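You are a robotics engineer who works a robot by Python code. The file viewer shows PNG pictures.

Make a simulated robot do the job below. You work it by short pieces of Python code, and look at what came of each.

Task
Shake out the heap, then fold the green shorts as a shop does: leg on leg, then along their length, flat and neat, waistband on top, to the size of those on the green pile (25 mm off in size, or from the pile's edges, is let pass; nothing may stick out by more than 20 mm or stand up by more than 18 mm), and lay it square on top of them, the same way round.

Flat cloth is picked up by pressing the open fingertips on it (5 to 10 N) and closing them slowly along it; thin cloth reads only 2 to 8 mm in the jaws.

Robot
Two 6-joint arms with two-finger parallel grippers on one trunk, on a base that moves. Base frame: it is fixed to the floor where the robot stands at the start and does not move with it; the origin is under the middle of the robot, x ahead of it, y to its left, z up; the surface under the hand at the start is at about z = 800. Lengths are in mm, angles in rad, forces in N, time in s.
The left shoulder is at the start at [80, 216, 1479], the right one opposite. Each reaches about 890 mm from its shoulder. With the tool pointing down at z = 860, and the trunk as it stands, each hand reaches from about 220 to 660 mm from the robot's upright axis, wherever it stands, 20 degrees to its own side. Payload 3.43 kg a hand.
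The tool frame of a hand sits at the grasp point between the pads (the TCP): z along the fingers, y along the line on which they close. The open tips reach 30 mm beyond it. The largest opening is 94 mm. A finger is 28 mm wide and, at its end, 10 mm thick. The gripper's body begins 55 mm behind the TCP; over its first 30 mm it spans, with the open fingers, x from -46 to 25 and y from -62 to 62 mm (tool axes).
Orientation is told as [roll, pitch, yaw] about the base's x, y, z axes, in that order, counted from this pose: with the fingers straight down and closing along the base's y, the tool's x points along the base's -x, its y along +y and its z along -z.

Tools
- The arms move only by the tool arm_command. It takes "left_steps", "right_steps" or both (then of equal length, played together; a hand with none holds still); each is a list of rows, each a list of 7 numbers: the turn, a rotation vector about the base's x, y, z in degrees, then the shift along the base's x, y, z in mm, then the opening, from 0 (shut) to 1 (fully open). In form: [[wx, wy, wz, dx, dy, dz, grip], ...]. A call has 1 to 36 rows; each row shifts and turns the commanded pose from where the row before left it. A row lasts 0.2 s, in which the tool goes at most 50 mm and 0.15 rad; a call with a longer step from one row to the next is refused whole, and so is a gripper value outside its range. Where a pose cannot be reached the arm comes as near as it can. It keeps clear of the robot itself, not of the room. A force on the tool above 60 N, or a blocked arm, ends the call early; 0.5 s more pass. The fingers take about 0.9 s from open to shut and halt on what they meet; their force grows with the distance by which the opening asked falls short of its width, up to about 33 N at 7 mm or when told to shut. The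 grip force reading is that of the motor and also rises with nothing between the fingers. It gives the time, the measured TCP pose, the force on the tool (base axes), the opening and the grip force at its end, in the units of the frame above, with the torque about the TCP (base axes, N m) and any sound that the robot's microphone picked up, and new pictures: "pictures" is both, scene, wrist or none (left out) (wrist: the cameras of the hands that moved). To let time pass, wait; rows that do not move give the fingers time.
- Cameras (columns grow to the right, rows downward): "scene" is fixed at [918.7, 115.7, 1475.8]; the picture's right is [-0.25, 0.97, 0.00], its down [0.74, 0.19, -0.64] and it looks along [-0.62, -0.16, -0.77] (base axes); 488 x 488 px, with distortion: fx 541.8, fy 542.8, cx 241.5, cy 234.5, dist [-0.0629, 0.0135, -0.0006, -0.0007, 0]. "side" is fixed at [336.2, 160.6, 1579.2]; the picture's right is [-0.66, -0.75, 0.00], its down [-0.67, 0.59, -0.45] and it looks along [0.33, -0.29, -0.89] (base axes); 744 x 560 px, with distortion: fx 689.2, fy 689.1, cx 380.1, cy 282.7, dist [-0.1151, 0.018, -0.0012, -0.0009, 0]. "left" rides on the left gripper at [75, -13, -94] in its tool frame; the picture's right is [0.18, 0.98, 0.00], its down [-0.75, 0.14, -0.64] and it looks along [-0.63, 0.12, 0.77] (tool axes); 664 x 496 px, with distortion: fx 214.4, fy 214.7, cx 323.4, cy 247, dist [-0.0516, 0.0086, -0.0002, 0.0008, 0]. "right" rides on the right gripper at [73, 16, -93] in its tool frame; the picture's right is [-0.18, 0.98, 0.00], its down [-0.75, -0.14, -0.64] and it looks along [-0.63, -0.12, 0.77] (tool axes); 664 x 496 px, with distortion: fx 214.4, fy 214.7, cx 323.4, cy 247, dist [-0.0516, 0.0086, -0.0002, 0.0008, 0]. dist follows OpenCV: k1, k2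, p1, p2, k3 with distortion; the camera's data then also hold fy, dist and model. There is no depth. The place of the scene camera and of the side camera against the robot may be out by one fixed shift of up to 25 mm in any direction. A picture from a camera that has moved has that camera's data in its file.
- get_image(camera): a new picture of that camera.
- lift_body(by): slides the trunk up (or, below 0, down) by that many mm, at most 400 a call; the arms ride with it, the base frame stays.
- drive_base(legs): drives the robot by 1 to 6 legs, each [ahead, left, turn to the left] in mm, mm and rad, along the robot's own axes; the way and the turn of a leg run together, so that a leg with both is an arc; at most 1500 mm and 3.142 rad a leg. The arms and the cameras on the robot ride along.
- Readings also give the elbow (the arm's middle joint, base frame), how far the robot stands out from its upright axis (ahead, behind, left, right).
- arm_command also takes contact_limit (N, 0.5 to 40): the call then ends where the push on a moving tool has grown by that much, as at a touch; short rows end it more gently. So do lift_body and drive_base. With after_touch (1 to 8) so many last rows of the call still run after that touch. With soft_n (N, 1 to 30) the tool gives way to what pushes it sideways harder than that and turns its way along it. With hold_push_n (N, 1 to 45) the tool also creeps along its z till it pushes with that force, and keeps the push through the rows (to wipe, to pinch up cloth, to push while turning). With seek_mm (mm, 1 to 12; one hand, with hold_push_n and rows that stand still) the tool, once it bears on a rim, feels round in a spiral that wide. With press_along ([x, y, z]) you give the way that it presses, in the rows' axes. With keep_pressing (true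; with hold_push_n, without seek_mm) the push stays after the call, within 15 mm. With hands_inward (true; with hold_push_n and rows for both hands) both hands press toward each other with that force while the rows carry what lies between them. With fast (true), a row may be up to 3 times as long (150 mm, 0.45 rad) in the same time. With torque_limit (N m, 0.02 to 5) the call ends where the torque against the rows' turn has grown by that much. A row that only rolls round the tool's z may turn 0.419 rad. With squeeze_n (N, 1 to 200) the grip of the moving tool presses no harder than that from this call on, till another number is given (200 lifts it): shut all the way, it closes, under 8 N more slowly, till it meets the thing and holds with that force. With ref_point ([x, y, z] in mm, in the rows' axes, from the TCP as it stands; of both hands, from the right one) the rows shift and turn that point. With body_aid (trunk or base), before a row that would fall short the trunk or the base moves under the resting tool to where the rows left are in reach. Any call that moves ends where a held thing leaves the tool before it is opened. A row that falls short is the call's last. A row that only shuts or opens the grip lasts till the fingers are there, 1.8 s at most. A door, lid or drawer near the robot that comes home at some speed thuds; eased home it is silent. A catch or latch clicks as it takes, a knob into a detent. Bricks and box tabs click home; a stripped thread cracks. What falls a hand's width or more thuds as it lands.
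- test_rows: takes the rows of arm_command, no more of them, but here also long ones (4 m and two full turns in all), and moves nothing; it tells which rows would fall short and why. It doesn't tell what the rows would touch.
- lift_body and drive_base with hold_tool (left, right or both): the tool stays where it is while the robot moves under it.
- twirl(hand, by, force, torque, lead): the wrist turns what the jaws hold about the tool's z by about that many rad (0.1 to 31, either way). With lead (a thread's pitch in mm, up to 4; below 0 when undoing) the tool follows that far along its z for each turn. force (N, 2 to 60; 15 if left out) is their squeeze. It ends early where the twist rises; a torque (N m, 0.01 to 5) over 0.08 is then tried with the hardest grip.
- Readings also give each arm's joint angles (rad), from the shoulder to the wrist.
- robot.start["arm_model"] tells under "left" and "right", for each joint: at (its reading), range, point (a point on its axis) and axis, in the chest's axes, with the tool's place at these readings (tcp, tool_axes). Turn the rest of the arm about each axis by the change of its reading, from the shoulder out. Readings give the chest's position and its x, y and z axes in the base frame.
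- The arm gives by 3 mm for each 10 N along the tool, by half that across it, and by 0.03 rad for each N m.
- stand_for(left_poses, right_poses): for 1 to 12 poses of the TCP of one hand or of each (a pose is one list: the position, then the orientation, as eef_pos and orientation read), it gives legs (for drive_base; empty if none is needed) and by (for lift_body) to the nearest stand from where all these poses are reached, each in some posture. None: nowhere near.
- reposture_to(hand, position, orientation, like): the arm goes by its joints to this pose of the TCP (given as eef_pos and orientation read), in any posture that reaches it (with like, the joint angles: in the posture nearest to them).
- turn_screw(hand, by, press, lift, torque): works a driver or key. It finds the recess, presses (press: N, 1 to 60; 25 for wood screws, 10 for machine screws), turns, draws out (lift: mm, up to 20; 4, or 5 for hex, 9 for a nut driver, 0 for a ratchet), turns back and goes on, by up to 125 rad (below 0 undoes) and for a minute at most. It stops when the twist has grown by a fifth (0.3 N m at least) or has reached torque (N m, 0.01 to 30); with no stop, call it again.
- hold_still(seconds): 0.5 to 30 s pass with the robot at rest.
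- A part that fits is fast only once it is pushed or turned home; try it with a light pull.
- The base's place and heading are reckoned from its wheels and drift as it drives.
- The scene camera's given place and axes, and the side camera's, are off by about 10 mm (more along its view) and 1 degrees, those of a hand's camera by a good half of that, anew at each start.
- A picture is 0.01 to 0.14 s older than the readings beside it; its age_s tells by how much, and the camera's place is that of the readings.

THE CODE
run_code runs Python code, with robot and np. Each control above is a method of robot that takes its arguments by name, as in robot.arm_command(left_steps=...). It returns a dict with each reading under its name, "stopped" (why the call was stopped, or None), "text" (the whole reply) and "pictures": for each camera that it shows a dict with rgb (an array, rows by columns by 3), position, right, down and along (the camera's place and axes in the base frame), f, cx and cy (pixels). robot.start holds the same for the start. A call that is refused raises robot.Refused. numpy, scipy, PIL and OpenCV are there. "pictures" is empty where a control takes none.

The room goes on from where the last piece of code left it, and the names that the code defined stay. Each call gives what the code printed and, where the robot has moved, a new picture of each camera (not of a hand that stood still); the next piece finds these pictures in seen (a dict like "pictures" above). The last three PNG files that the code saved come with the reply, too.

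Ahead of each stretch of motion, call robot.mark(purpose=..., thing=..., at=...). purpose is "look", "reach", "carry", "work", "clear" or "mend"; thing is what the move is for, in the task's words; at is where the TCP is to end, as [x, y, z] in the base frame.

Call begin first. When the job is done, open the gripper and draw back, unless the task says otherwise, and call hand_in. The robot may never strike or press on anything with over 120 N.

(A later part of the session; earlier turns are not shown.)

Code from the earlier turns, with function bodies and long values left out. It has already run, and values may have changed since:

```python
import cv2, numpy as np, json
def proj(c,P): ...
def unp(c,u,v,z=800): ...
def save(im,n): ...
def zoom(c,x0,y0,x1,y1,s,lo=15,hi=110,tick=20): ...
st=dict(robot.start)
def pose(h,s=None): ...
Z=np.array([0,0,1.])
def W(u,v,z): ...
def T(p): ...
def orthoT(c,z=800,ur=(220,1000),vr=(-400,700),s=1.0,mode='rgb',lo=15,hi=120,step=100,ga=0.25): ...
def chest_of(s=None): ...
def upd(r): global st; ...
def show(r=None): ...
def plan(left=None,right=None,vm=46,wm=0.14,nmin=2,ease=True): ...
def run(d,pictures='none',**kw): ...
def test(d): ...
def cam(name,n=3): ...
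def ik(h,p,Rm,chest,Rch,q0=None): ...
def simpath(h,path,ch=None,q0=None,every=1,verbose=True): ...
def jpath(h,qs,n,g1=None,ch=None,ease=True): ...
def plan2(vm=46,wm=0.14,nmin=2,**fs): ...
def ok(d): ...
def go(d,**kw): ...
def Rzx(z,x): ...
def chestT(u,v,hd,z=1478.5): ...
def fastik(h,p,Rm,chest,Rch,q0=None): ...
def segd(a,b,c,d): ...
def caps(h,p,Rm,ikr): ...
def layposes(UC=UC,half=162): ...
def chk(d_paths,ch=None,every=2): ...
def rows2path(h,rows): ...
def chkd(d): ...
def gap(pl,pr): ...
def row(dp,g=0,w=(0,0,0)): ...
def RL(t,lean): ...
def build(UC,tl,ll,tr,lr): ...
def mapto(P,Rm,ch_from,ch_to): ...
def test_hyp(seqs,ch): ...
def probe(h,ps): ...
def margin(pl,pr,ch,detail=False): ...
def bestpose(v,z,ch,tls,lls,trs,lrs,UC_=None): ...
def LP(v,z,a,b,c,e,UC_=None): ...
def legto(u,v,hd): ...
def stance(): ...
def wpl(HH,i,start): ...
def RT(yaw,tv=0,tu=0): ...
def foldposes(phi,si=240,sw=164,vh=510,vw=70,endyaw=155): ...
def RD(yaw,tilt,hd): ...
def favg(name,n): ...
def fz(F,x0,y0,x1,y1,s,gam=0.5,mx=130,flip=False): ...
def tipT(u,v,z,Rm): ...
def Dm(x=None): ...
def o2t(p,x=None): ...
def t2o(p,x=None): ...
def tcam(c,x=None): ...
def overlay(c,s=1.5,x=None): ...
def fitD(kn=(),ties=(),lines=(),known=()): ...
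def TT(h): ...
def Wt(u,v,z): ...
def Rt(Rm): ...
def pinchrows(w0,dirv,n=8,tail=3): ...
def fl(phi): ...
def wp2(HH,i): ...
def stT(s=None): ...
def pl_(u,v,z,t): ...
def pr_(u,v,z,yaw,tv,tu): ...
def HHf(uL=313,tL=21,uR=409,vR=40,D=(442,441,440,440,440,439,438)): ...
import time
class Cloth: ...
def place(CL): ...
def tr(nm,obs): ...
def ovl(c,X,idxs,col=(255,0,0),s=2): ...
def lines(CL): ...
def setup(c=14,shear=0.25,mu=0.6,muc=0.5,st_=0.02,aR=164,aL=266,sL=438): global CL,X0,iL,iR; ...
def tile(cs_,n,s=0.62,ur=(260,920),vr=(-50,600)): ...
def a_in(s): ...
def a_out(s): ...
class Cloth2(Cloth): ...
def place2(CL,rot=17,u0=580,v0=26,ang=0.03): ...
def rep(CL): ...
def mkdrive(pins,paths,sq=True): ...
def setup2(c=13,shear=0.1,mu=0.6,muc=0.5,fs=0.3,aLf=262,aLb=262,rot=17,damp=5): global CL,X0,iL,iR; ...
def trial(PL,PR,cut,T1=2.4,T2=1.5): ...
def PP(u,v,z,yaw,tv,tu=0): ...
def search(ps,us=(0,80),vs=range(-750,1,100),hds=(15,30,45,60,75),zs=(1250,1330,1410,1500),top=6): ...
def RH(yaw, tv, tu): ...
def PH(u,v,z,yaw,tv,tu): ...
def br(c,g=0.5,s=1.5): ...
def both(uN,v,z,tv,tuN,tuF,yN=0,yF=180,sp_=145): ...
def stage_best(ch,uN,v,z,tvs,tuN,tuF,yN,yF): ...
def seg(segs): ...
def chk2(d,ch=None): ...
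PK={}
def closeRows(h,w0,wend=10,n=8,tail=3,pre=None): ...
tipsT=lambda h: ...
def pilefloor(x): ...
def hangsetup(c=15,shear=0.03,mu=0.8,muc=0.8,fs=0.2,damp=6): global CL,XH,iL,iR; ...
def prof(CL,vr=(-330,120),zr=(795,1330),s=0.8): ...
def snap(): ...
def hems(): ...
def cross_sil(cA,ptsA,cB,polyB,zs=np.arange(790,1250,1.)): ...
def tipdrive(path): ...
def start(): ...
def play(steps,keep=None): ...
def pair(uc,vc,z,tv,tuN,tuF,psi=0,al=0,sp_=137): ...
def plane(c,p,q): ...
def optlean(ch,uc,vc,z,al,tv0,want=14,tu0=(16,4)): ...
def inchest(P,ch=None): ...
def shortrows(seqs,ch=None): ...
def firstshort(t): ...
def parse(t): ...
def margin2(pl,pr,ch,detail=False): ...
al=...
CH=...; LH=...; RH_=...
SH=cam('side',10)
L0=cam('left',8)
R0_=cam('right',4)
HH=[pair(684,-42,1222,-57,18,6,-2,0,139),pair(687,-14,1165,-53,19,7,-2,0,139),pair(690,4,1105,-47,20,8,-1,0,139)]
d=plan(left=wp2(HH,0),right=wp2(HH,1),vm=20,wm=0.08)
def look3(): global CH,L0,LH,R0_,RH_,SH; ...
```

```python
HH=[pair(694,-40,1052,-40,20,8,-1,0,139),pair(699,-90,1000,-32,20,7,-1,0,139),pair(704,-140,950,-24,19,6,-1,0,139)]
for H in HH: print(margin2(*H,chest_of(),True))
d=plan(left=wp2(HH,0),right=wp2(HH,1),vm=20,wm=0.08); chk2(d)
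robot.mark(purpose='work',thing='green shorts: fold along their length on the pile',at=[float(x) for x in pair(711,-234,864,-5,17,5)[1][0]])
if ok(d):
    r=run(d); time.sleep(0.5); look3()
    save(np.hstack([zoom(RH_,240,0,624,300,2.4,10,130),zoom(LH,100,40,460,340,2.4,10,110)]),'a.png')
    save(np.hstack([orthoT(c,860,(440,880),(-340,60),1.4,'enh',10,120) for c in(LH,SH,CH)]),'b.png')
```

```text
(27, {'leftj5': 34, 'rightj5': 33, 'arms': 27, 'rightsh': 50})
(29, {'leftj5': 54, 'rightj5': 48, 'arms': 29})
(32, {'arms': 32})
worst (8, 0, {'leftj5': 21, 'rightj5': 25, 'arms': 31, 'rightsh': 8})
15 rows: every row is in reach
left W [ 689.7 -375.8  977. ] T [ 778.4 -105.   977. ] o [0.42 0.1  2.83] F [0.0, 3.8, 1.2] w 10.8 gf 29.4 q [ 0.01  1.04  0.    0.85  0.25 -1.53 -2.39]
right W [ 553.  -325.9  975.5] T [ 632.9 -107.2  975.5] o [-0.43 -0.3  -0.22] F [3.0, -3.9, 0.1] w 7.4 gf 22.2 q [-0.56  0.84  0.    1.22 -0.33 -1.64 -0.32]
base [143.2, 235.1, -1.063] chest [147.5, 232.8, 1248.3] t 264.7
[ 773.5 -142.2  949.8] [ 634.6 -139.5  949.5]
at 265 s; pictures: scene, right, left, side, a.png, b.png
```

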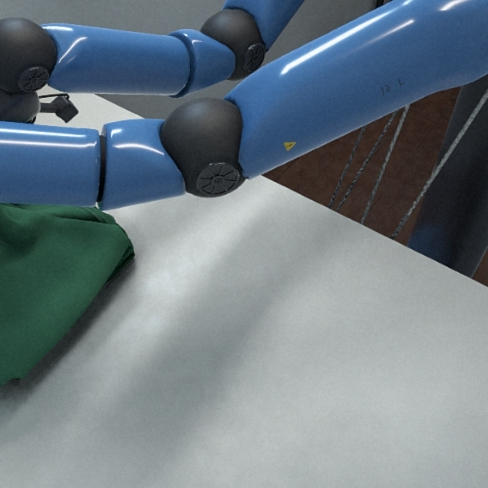

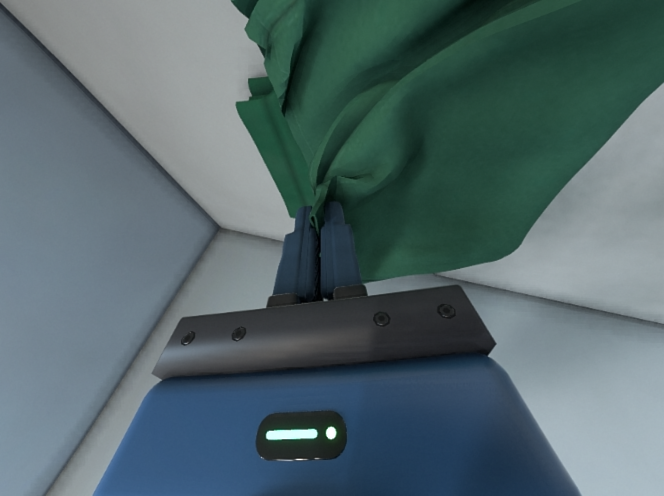

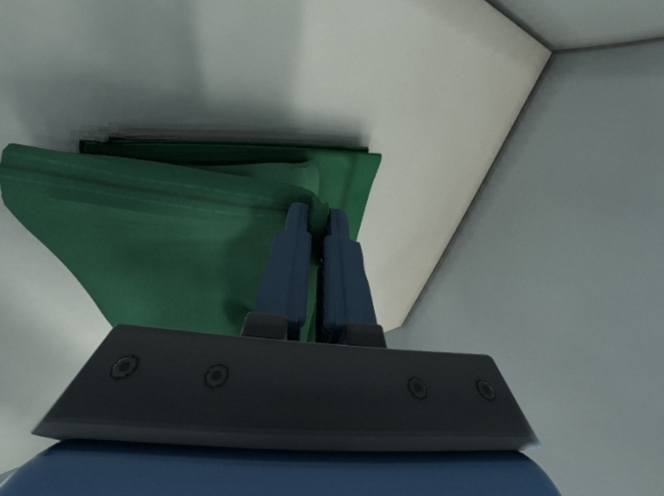

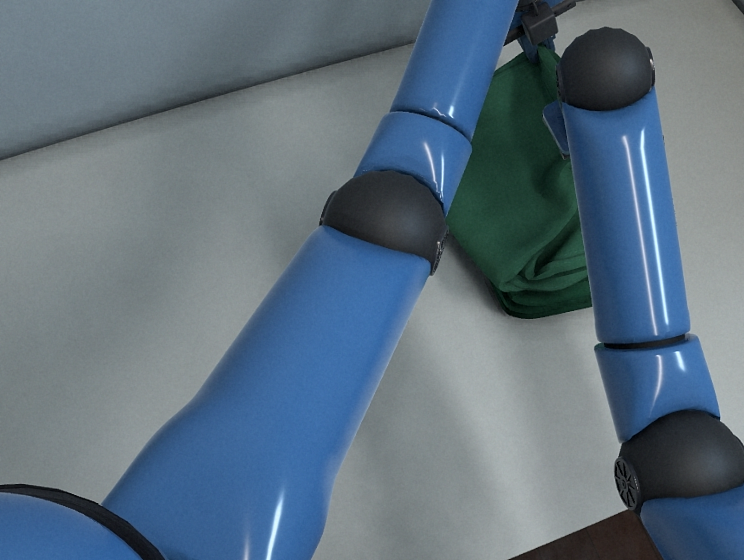

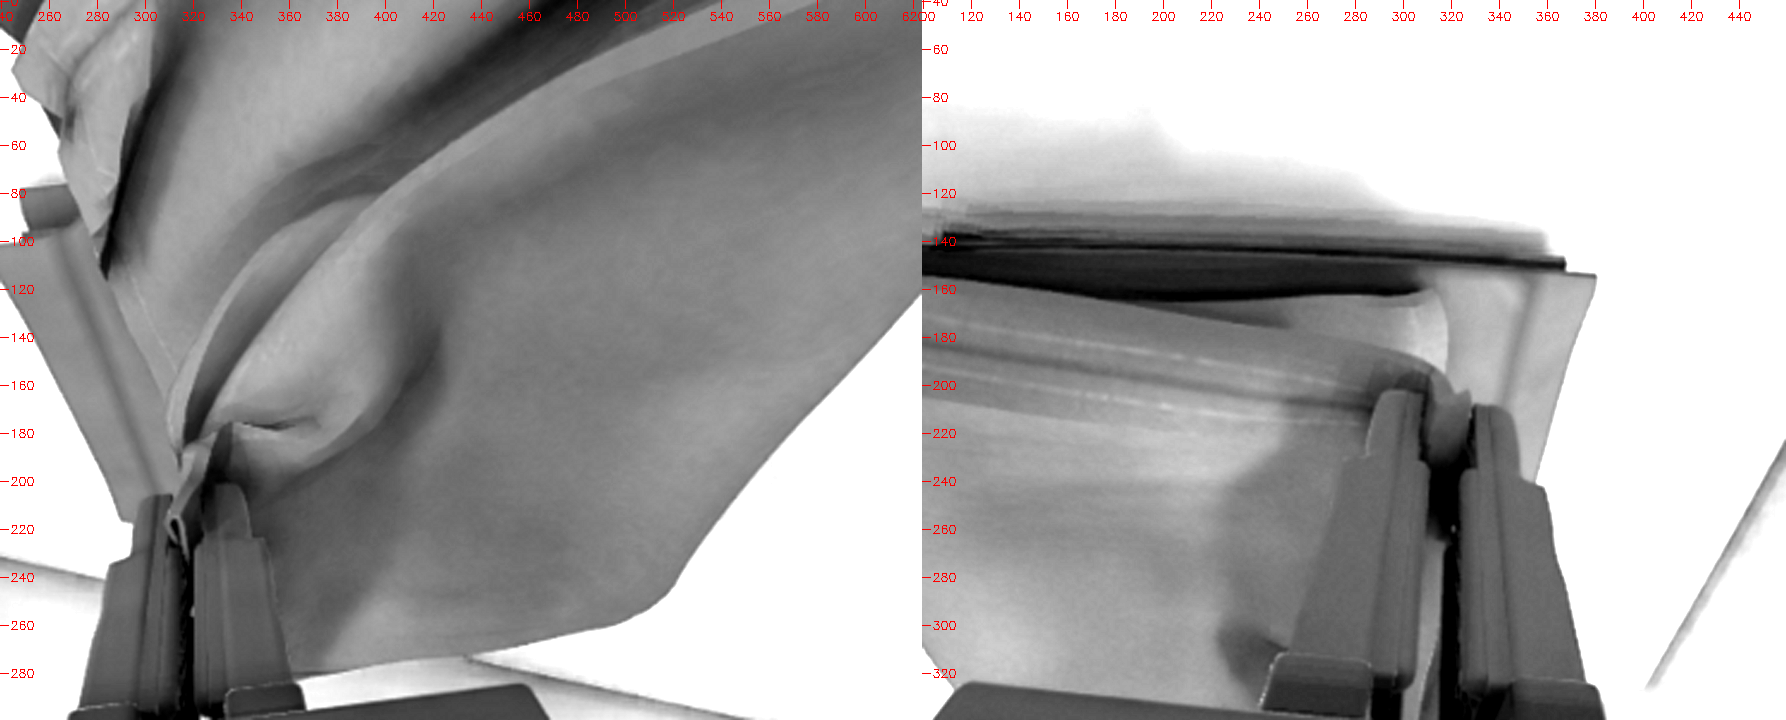

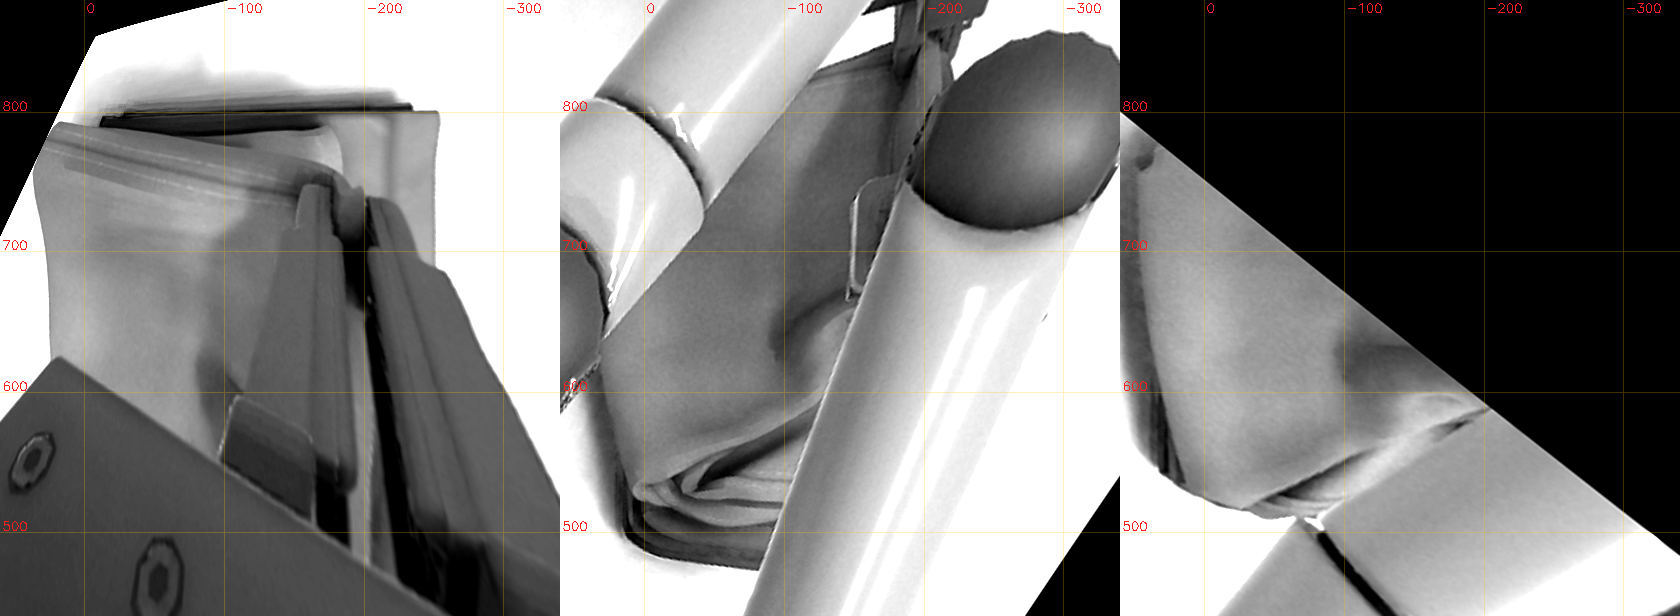

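```python
def rayline(c,p,zs=(840,860,880,900)): return [T(unp(c,*p,z))[:2].round().astype(int).tolist() for z in zs]
save(np.hstack([zoom(CH,0,190,170,410,4.5,10,130),zoom(LH,0,110,170,330,4.5,10,130)]),'a.png')
print('cams',T(LH['position']).round(),T(RH_['position']).round(),T(CH['position']).round(),T(SH['position']).round())
for p in[(2,190),(45,245),(85,290),(110,323)]: print('L',p,rayline(LH,p))
for p in[(518,250),(560,190),(610,135),(660,85)]: print('R',p,rayline(RH_,p))
for p in[(20,378),(60,335),(100,292),(125,262)]: print('C',p,rayline(CH,p))
for p in[(447,228),(470,262),(497,290)]: print('S',p,rayline(SH,p))
```

```text
cams [ 835.  -86. 1051.] [ 519.  -86. 1029.] [ 822.  421. 1454.] [ 258.  254. 1561.]
L (2, 190) [[759, 46], [766, 34], [773, 21], [780, 9]]
L (45, 245) [[713, 44], [724, 32], [736, 19], [748, 7]]
L (85, 290) [[660, 38], [676, 26], [693, 15], [710, 3]]
L (110, 323) [[608, 36], [629, 24], [651, 13], [672, 1]]
R (518, 250) [[781, 54], [753, 39], [726, 24], [698, 10]]
R (560, 190) [[682, 38], [665, 25], [648, 12], [631, -1]]
R (610, 135) [[631, 36], [619, 23], [608, 10], [596, -3]]
R (660, 85) [[602, 35], [594, 22], [585, 9], [576, -4]]
C (20, 378) [[756, 33], [758, 45], [760, 58], [762, 71]]
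C (60, 335) [[685, 29], [690, 41], [694, 54], [699, 67]]
C (100, 292) [[608, 24], [615, 37], [622, 50], [629, 63]]
C (125, 262) [[551, 17], [559, 30], [568, 43], [577, 56]]
S (447, 228) [[633, 27], [623, 34], [612, 40], [602, 46]]
S (470, 262) [[581, 20], [572, 26], [563, 33], [554, 39]]
S (497, 290) [[536, 5], [528, 12], [520, 19], [513, 25]]
at 265 s; pictures: a.png
```

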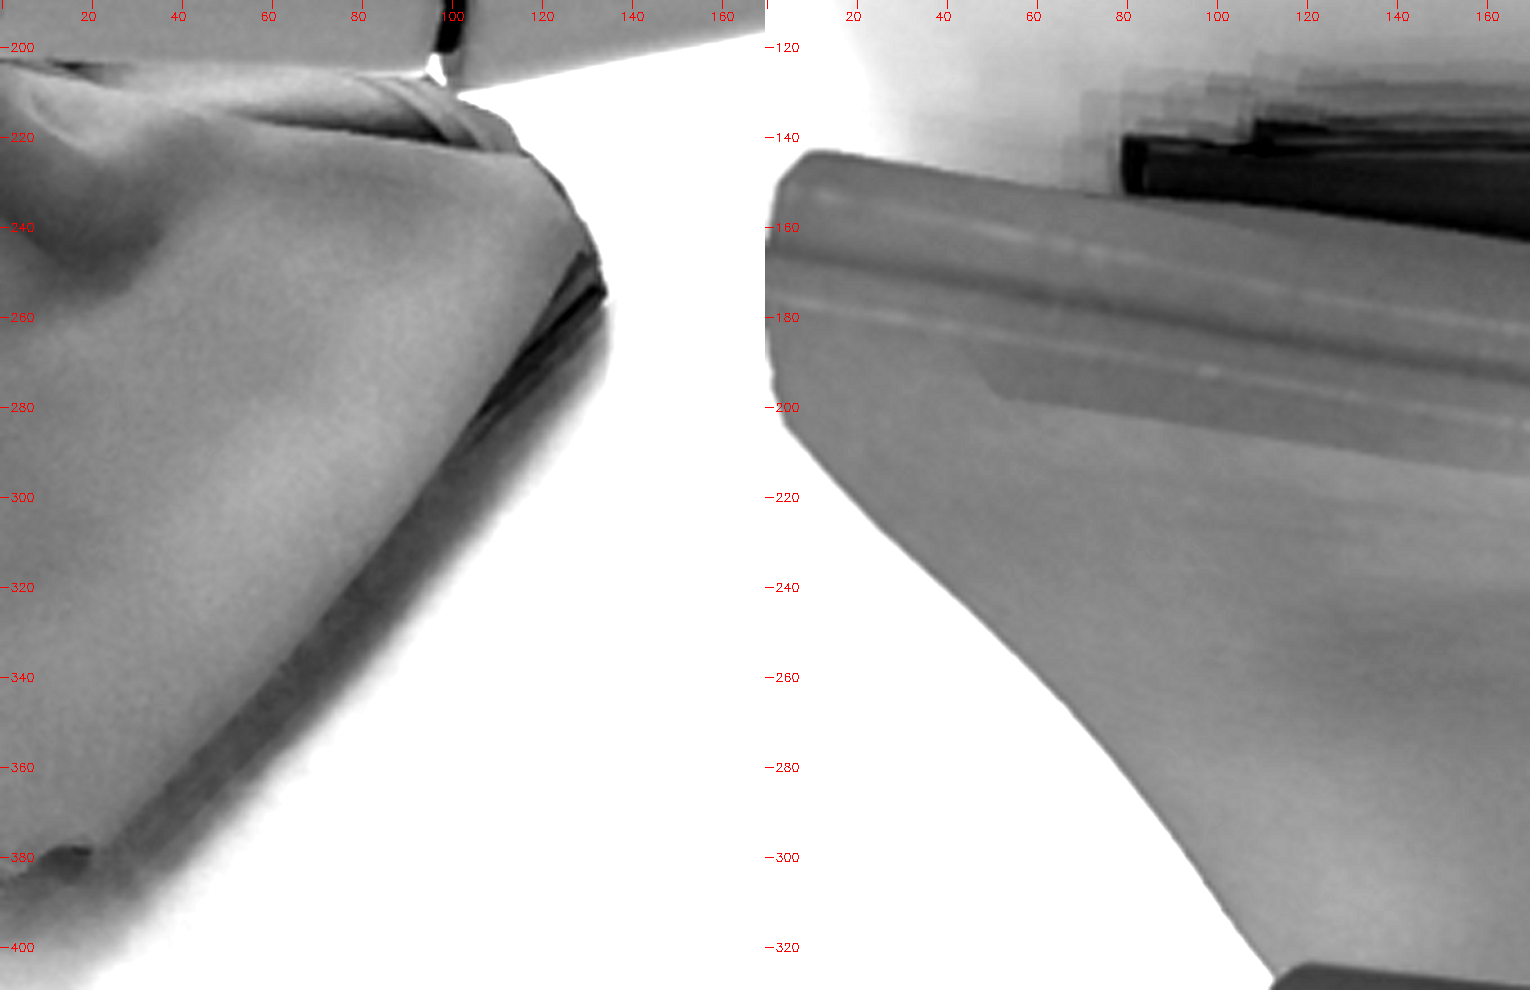

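```python
WP4=[[(704,-141,950,tv,19,6) for tv in(-24,)],[(709,-205,895,tv,19,6) for tv in(-10,0)],[(711,-240,856,8,a,b) for a,b in((16,4),(22,10))],[(711,-292,858,tv,a,b) for tv in(0,8) for a,b in((16,4),(22,10))],[(711,-295,920,tv,a,b) for tv in(-10,0) for a,b in((16,4),(22,10))]]
res=[]
for u0 in(30,55):
  for v0 in(0,40,80,120,160):
    for hd in(-20,-28,-34,-40,-46):
        ch=chestT(u0,v0,hd,1248.3); o=[max((margin2(*pair(*p,-1,0,139),ch),p[3:]) for p in ps) for ps in WP4]
        res.append((min(x[0] for x in o),u0,v0,hd,o))
res.sort(key=lambda x:-x[0])
for r_ in res[:8]: print(r_)
print()
res.sort(key=lambda x:-min(y[0] for y in x[4][1:]))
for r_ in res[:6]: print(r_)
```

```text
(-7, 55, 40, -40, [(-7, (-24, 19, 6)), (3, (0, 19, 6)), (22, (8, 16, 4)), (28, (0, 22, 10)), (25, (0, 16, 4))])
(-9, 55, 80, -46, [(-9, (-24, 19, 6)), (9, (0, 19, 6)), (28, (8, 16, 4)), (33, (0, 22, 10)), (27, (0, 22, 10))])
(-13, 55, 0, -34, [(-13, (-24, 19, 6)), (-2, (0, 19, 6)), (16, (8, 16, 4)), (23, (0, 22, 10)), (19, (0, 16, 4))])
(-22, 30, 0, -40, [(-22, (-24, 19, 6)), (-8, (0, 19, 6)), (10, (8, 16, 4)), (17, (0, 22, 10)), (13, (0, 16, 4))])
(-26, 55, 0, -40, [(-26, (-24, 19, 6)), (-7, (0, 19, 6)), (8, (8, 16, 4)), (22, (8, 22, 10)), (13, (0, 22, 10))])
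(-31, 30, 40, -46, [(-31, (-24, 19, 6)), (-3, (0, 19, 6)), (12, (8, 22, 10)), (22, (0, 22, 10)), (19, (0, 16, 4))])
(-34, 55, 40, -46, [(-34, (-24, 19, 6)), (-1, (0, 19, 6)), (13, (8, 16, 4)), (27, (8, 22, 10)), (19, (0, 16, 4))])
(-54, 30, 0, -46, [(-54, (-24, 19, 6)), (-13, (0, 19, 6)), (1, (8, 16, 4)), (16, (8, 22, 10)), (7, (0, 16, 4))])

(-9, 55, 80, -46, [(-9, (-24, 19, 6)), (9, (0, 19, 6)), (28, (8, 16, 4)), (33, (0, 22, 10)), (27, (0, 22, 10))])
(-7, 55, 40, -40, [(-7, (-24, 19, 6)), (3, (0, 19, 6)), (22, (8, 16, 4)), (28, (0, 22, 10)), (25, (0, 16, 4))])
(-34, 55, 40, -46, [(-34, (-24, 19, 6)), (-1, (0, 19, 6)), (13, (8, 16, 4)), (27, (8, 22, 10)), (19, (0, 16, 4))])
(-13, 55, 0, -34, [(-13, (-24, 19, 6)), (-2, (0, 19, 6)), (16, (8, 16, 4)), (23, (0, 22, 10)), (19, (0, 16, 4))])
(-31, 30, 40, -46, [(-31, (-24, 19, 6)), (-3, (0, 19, 6)), (12, (8, 22, 10)), (22, (0, 22, 10)), (19, (0, 16, 4))])
(-26, 55, 0, -40, [(-26, (-24, 19, 6)), (-7, (0, 19, 6)), (8, (8, 16, 4)), (22, (8, 22, 10)), (13, (0, 22, 10))])
at 265 s; pictures: none, as the robot has not moved
```

```python
WP4=[[(704,-141,950,-24,19,6)],[(709,-205,895,tv,20,6) for tv in(-12,-5)],[(711,-240,856,3,a,b) for a,b in((16,4),(22,10))],[(711,-288,858,tv,a,b) for tv in(0,) for a,b in((16,4),(22,10))],[(711,-290,920,tv,a,b) for tv in(-10,) for a,b in((16,4),(22,10))]]
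res=[]
for u0 in(55,62):
  for v0 in(70,90,110,130):
    for hd in(-36,-40,-44,-48):
        ch=chestT(u0,v0,hd,1248.3); o=[max((margin2(*pair(*p,-1,0,139),ch),p[3:]) for p in ps) for ps in WP4]
        res.append((min(x[0] for x in o),u0,v0,hd,o))
res.sort(key=lambda x:-x[0])
for r_ in res[:8]: print(r_)
print(stance(), T(o2t(st['chest position'])))
```

```text
(3, 62, 90, -44, [(3, (-24, 19, 6)), (14, (-5, 20, 6)), (27, (3, 16, 4)), (26, (0, 22, 10)), (26, (-10, 22, 10))])
(-1, 62, 110, -48, [(-1, (-24, 19, 6)), (16, (-5, 20, 6)), (28, (3, 16, 4)), (32, (0, 22, 10)), (28, (-10, 22, 10))])
(-4, 55, 70, -44, [(-4, (-24, 19, 6)), (9, (-5, 20, 6)), (21, (3, 16, 4)), (31, (0, 22, 10)), (22, (-10, 22, 10))])
(-5, 62, 70, -44, [(-5, (-24, 19, 6)), (10, (-5, 20, 6)), (21, (3, 16, 4)), (30, (0, 22, 10)), (23, (-10, 22, 10))])
(-13, 55, 90, -48, [(-13, (-24, 19, 6)), (11, (-5, 20, 6)), (22, (3, 16, 4)), (32, (0, 22, 10)), (24, (-10, 22, 10))])
(-14, 62, 90, -48, [(-14, (-24, 19, 6)), (11, (-5, 20, 6)), (22, (3, 16, 4)), (31, (0, 22, 10)), (24, (-10, 22, 10))])
(-26, 55, 70, -48, [(-26, (-24, 19, 6)), (6, (-5, 20, 6)), (16, (3, 22, 10)), (28, (0, 16, 4)), (20, (-10, 22, 10))])
(-27, 62, 70, -48, [(-27, (-24, 19, 6)), (7, (-5, 20, 6)), (17, (3, 16, 4)), (28, (0, 16, 4)), (21, (-10, 22, 10))])
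(array([  54.7,  270.1, 1248.3]), np.float64(-39.84)) [  57.82  265.69 1248.3 ]
at 265 s; pictures: none, as the robot has not moved
```

```python
H=pair(708,-186,910,-21,20,7,-1,0,139); chN=chestT(58,95,-43,1248.3)
print(margin2(*H,chest_of(),True),margin2(*H,chN,True))
for f in(0.3,0.6): print(margin2(*H,chestT(56,270+f*(95-270),-40-3*f,1248.3),True))
fin=[pair(711,-218,875,-8,20,7,-1,0,139),pair(711,-240,856,3,17,5,-1,0,139),pair(711,-288,858,0,20,9,-1,0,139),pair(711,-290,920,-8,21,9,-1,0,139)]
print([margin2(*x,chN,True) for x in fin])
cur=chest_of(); print(shortrows({'left':[H[0]]+[x[0] for x in fin],'right':[H[1]]+[x[1] for x in fin]},chN))
```

```text
(-999, {'left': 'reach'}) (9, {'arms': 9})
(31, {'arms': 31})
(22, {'arms': 22})
[(17, {'arms': 17}), (23, {'leftelb': 23, 'arms': 31}), (-999, {'left': 'reach'}), (29, {'arms': 29})]
left hand would fall short: row 4 (row 4: the arm is stretched; short by 38.0 mm and 0.07 rad; another posture of the arm reaches the last pose; with body_aid the robot looks for a place from which the rows are in reach)
at 265 s; pictures: scene, side
```

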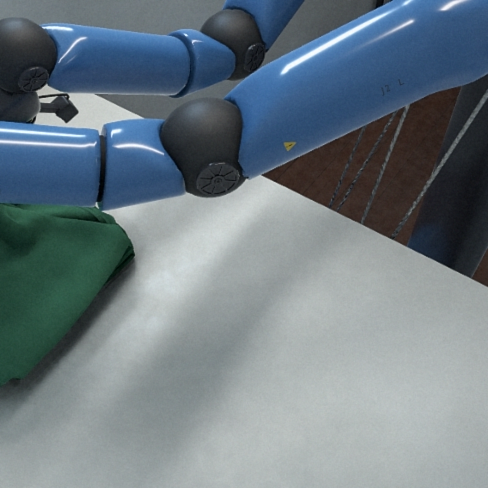

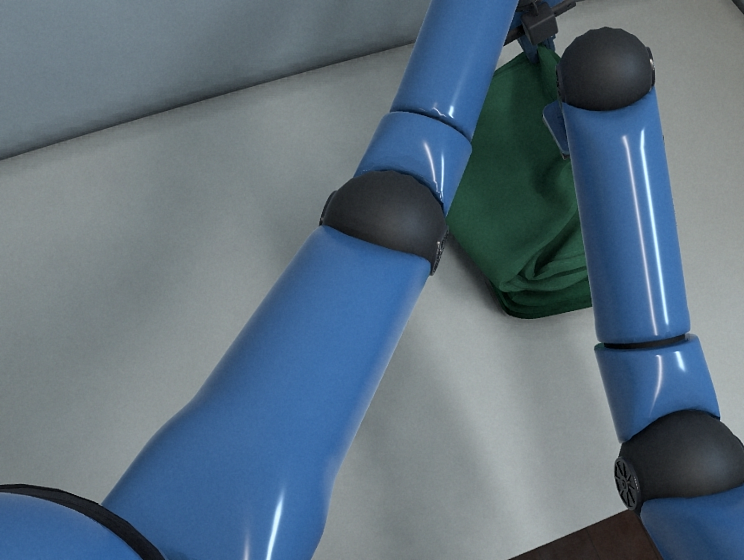

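```python
pl0,pr0=pose('left'),pose('right')
for v0,hd in((110,-42),(120,-43),(120,-41),(130,-43)):
    chN=chestT(58,v0,hd,1248.3); print(v0,hd,margin2(pl0,pr0,chN,True),[margin2(*pair(711,-240,856,tv,18,8,-1,0,139),chN) for tv in(-6,0)])
chN=chestT(58,115,-42,1248.3)
print(shortrows({'left':[pl0],'right':[pr0]},chN))
leg=legto(58,115,-42); print(leg)
```

```text
110 -42 (7, {'leftj5': 19, 'arms': 7, 'rightsh': 33}) [21, 26]
120 -43 (9, {'leftj5': 20, 'arms': 9, 'rightsh': 34}) [22, 28]
120 -41 (9, {'leftj5': 23, 'arms': 9}) [24, -999]
130 -43 (11, {'leftj5': 23, 'arms': 11}) [24, -999]
every row is in reach
[104.39027098498767, -114.77210016838127, -0.03772745536415578]
at 265 s; pictures: scene, side
```

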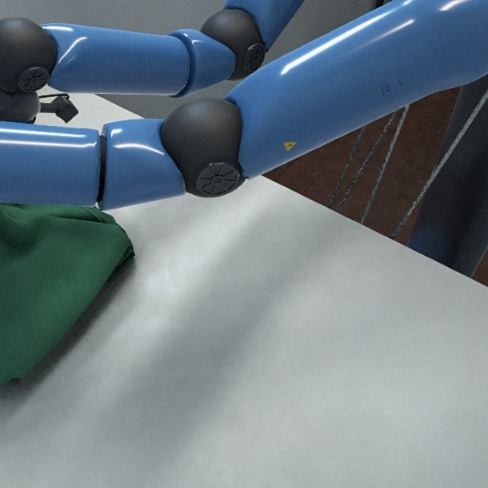

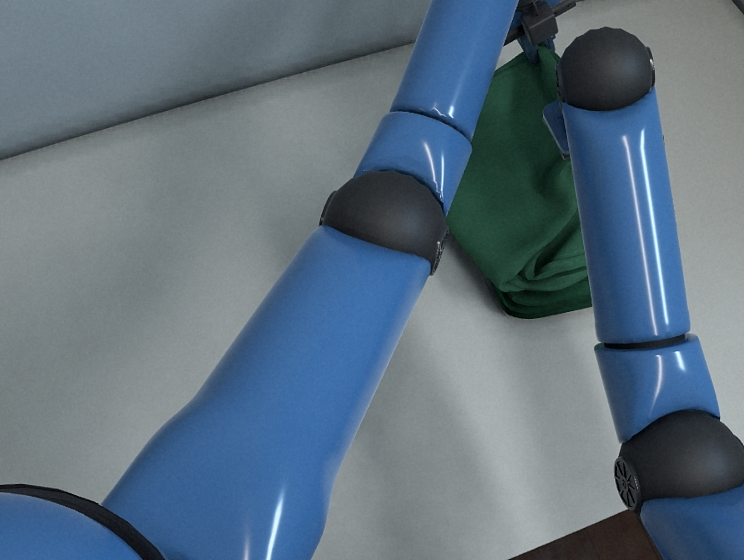

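```python
r=upd(robot.drive_base(legs=[leg],hold_tool='both')); show(r); print(r['stopped'],stance()); look3()
save(np.hstack([zoom(RH_,200,0,664,300,2.2,10,130),zoom(LH,0,40,420,340,2.2,10,110)]),'a.png')
for k,P in PK.items(): print(k,proj(RH_,W(*P)).round(1),proj(LH,W(*P)).round(1))
```

```text
left W [ 688.8 -373.2  977.1] T [ 776.6 -102.9  977.1] o [0.42 0.1  2.83] F [-0.4, 0.3, 0.1] w 10.8 gf 29.6 q [ 0.27  0.74  0.    1.46  0.34 -1.89 -2.5 ]
right W [ 552.5 -324.   975.6] T [ 631.7 -105.6  975.6] o [-0.44 -0.3  -0.21] F [2.6, -4.2, 1.2] w 7.4 gf 21.9 q [-0.85  0.86  0.    1.2  -0.43 -1.72 -0.1 ]
base [93.3, 88.9, -1.093] chest [93.1, 87.1, 1248.3] t 268.9
None (array([  55.9,  114.6, 1248.3]), np.float64(-41.84))
[ 771.7 -140.   949.9] [ 633.5 -137.9  949.7]
nl [ 967.8 -416.9] [175.5 350.5]
hem1 [ 245.5 -163.6] [296.2 323.7]
hem2 [242.8 -77.1] [304.3 317. ]
wn [237.3 104.1] [347.  272.8]
wf [289.4 216.2] [383.9 153.9]
low [ 279.8 -214.9] [286.3 316.7]
at 269 s; pictures: scene, side, a.png
```

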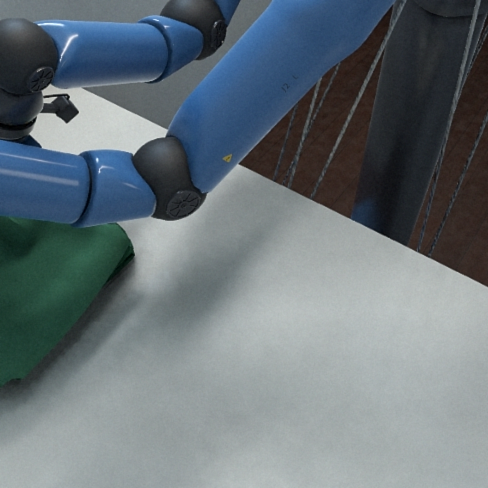

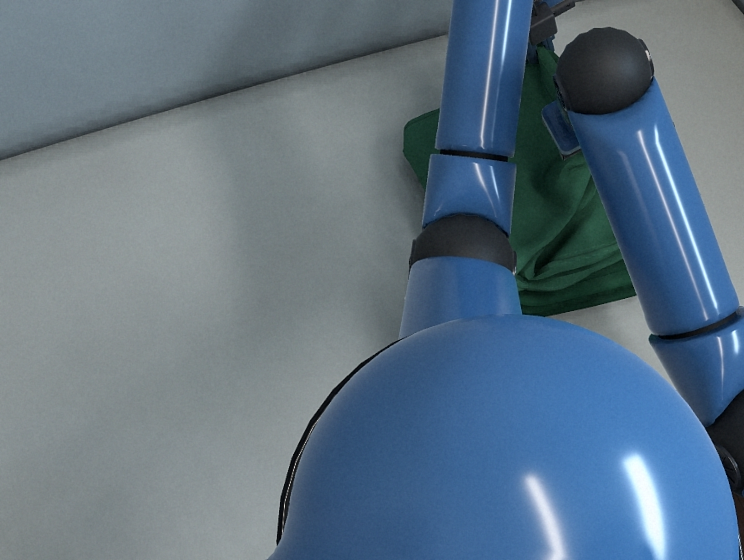

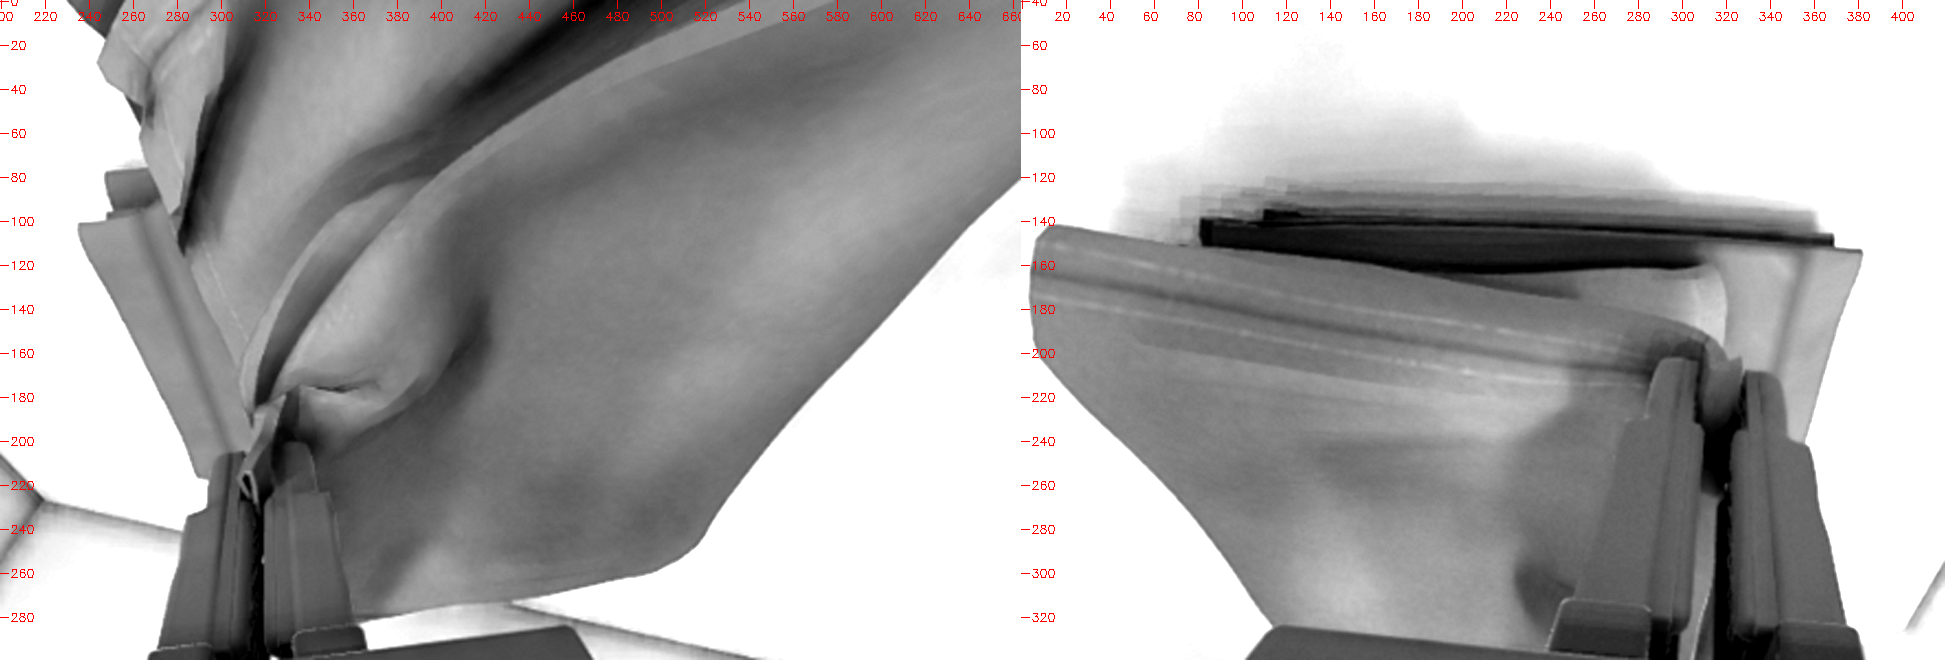

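```python
fitD(known=[(L0,(381.5,153),W(*PK['wf'])),(R0_,(235,101.5),W(*PK['wn'])),(R0_,(289.5,216),W(*PK['wf']))],
     lines=[(R0_,(222,228),(280,240.5),0,973.5,800),(R0_,(440,274),(540,297),0,973.5,800)])
HH=[pair(706,-186,920,-17,20,6,0,0,139),pair(709,-221,886,-10,20,6,1,0,139),pair(710,-240,862,-4,18,6,2,0,139)]
d=plan(left=wp2(HH,0),right=wp2(HH,1),vm=16,wm=0.07); chk2(d)
if ok(d):
    r=run(d); look3()
    save(np.hstack([zoom(RH_,150,0,664,330,1.9,10,130),zoom(LH,0,40,460,370,1.9,10,130)]),'a.png')
    save(np.hstack([orthoT(c,855,(440,880),(-340,60),1.4,'enh',10,120) for c in(LH,SH,CH)]),'b.png')
```

```text
drift T [  7.5 -17.5   0. ] deg -2.21 res [-0.8  0.7  1.7  0.6  0.4  0.1 -0.3 -0.3 -0.2 -0.3 -0.2 -0.1 -2.2  0.4  0.4  0.4  0.3]
[]
worst (9, 0, {'leftj5': 21, 'arms': 9})
14 rows: every row is in reach
left W [ 658.  -474.9  892.9] T [ 784.1 -208.9  892.9] o [0.07 0.11 2.86] F [-0.4, 2.2, -0.1] w 10.5 gf 29.1 q [ 0.04  1.06  0.    0.6  -0.03 -1.54 -2.37]
right W [ 519.5 -433.6  894. ] T [ 640.  -219.7  894. ] o [-0.08 -0.32 -0.27] F [3.7, -3.7, 3.7] w 7.8 gf 23.5 q [-0.55  0.86  0.    0.99  0.01 -1.51 -0.27]
base [93.3, 88.9, -1.093] chest [92.6, 87.7, 1248.3] t 272.4
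[ 778.9 -237.   863.1] [ 640.7 -242.1  865.6]
at 272 s; pictures: scene, right, left, side, a.png, b.png
```

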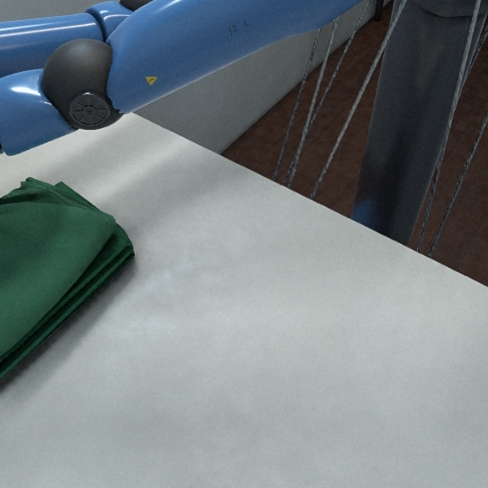

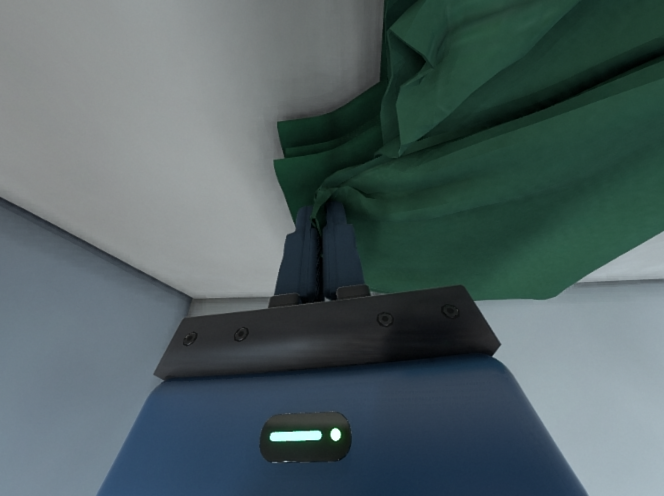

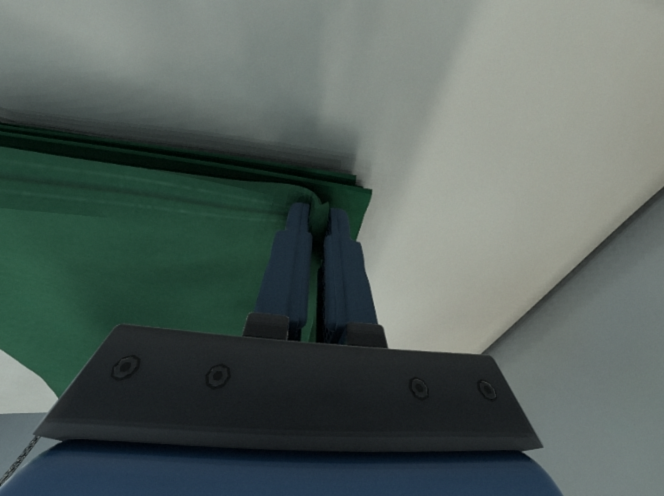

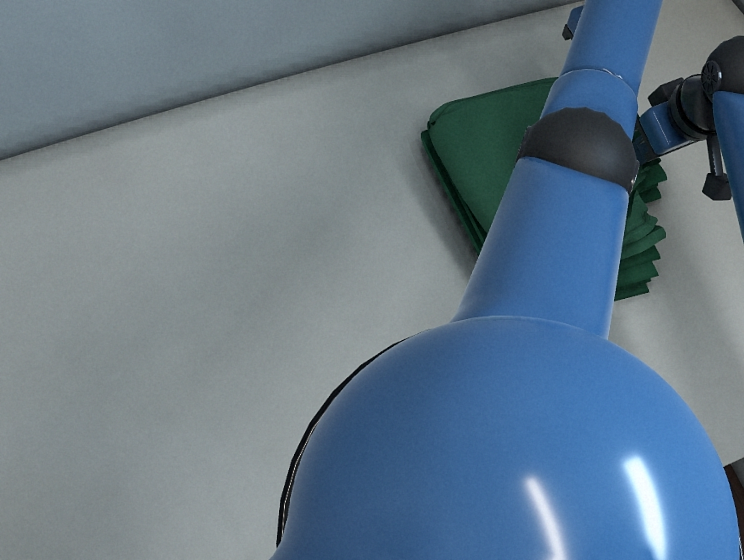

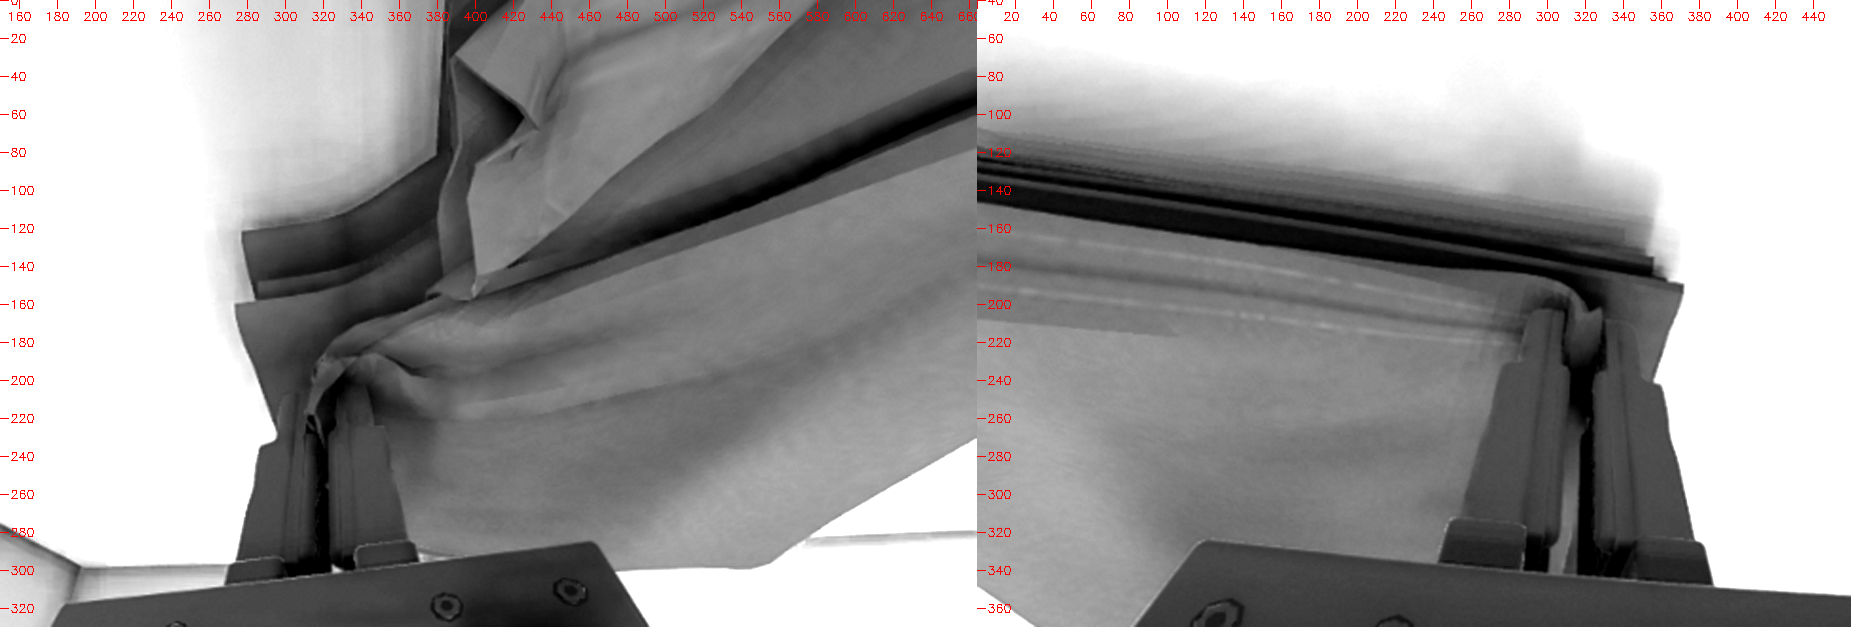

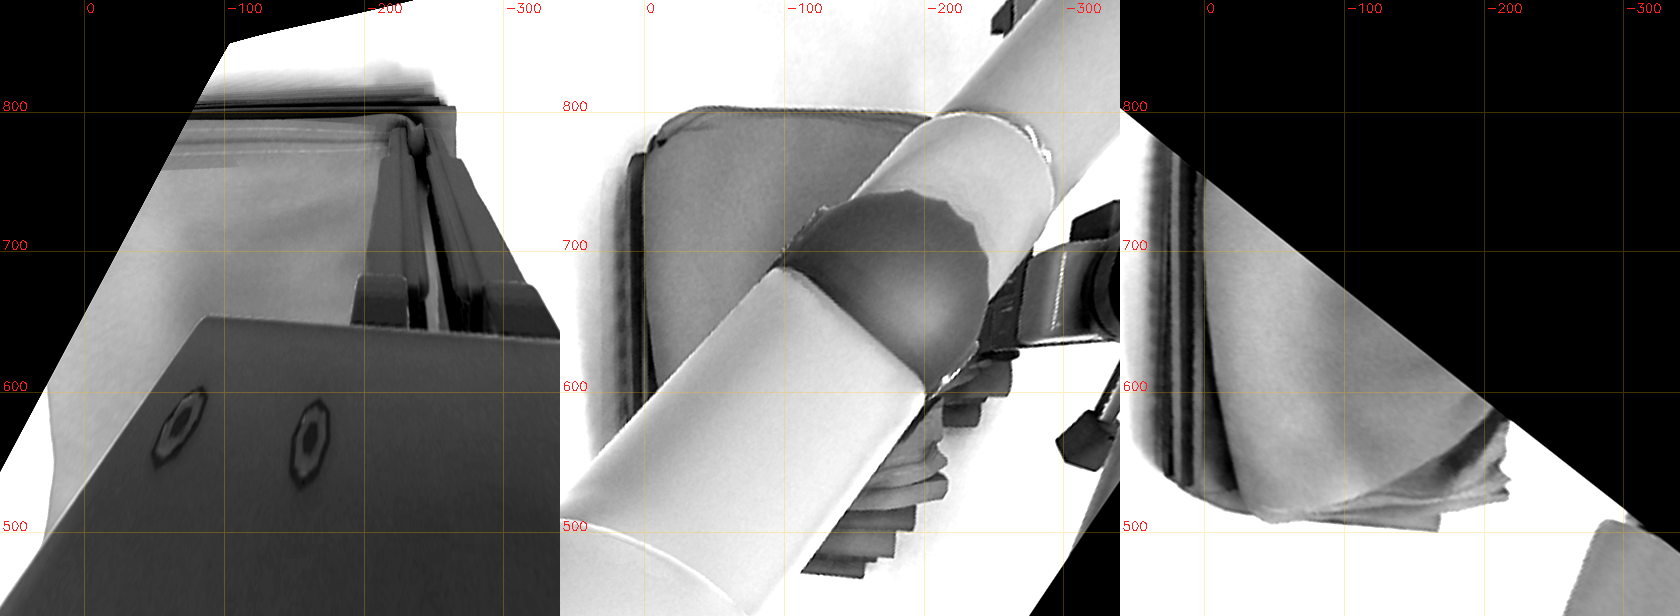

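```python
H=pair(710,-258,862,-9,18,7,2,0,139); print(margin2(*H,chest_of(),True))
d=plan(left=[(1,*H[0],0.52)],right=[(1,*H[1],0.52)],vm=5,wm=0.05,ease=False)
for h in d: d[h]+=[row(0*Z,0.52)]*2
robot.mark(purpose='clear',thing='green shorts: let the waistband go',at=[float(x) for x in H[1][0]])
if ok(d):
    r=run(d); look3()
    save(np.hstack([zoom(RH_,200,60,500,320,3,10,130),zoom(LH,180,100,480,360,3,10,130)]),'a.png')
```

```text
(33, {'arms': 33})
6 rows: every row is in reach
left W [ 653.9 -490.8  890.1] T [ 786.  -225.2  890.1] o [0.16 0.12 2.87] F [0.6, 2.4, 1.7] w 48.7 gf 0.1 q [ 0.04  1.05  0.    0.61  0.03 -1.47 -2.37]
right W [ 514.7 -447.5  890. ] T [ 640.5 -234.4  890. ] o [-0.15 -0.31 -0.24] F [3.7, -1.0, 7.2] w 49.0 gf 1.0 q [-0.55  0.86  0.    0.96 -0.05 -1.48 -0.29]
base [93.3, 88.9, -1.093] chest [92.6, 88.1, 1248.3] t 274.4
[ 780.6 -256.   860.7] [ 640.4 -258.9  861.7]
at 274 s; pictures: scene, right, left, side, a.png
```

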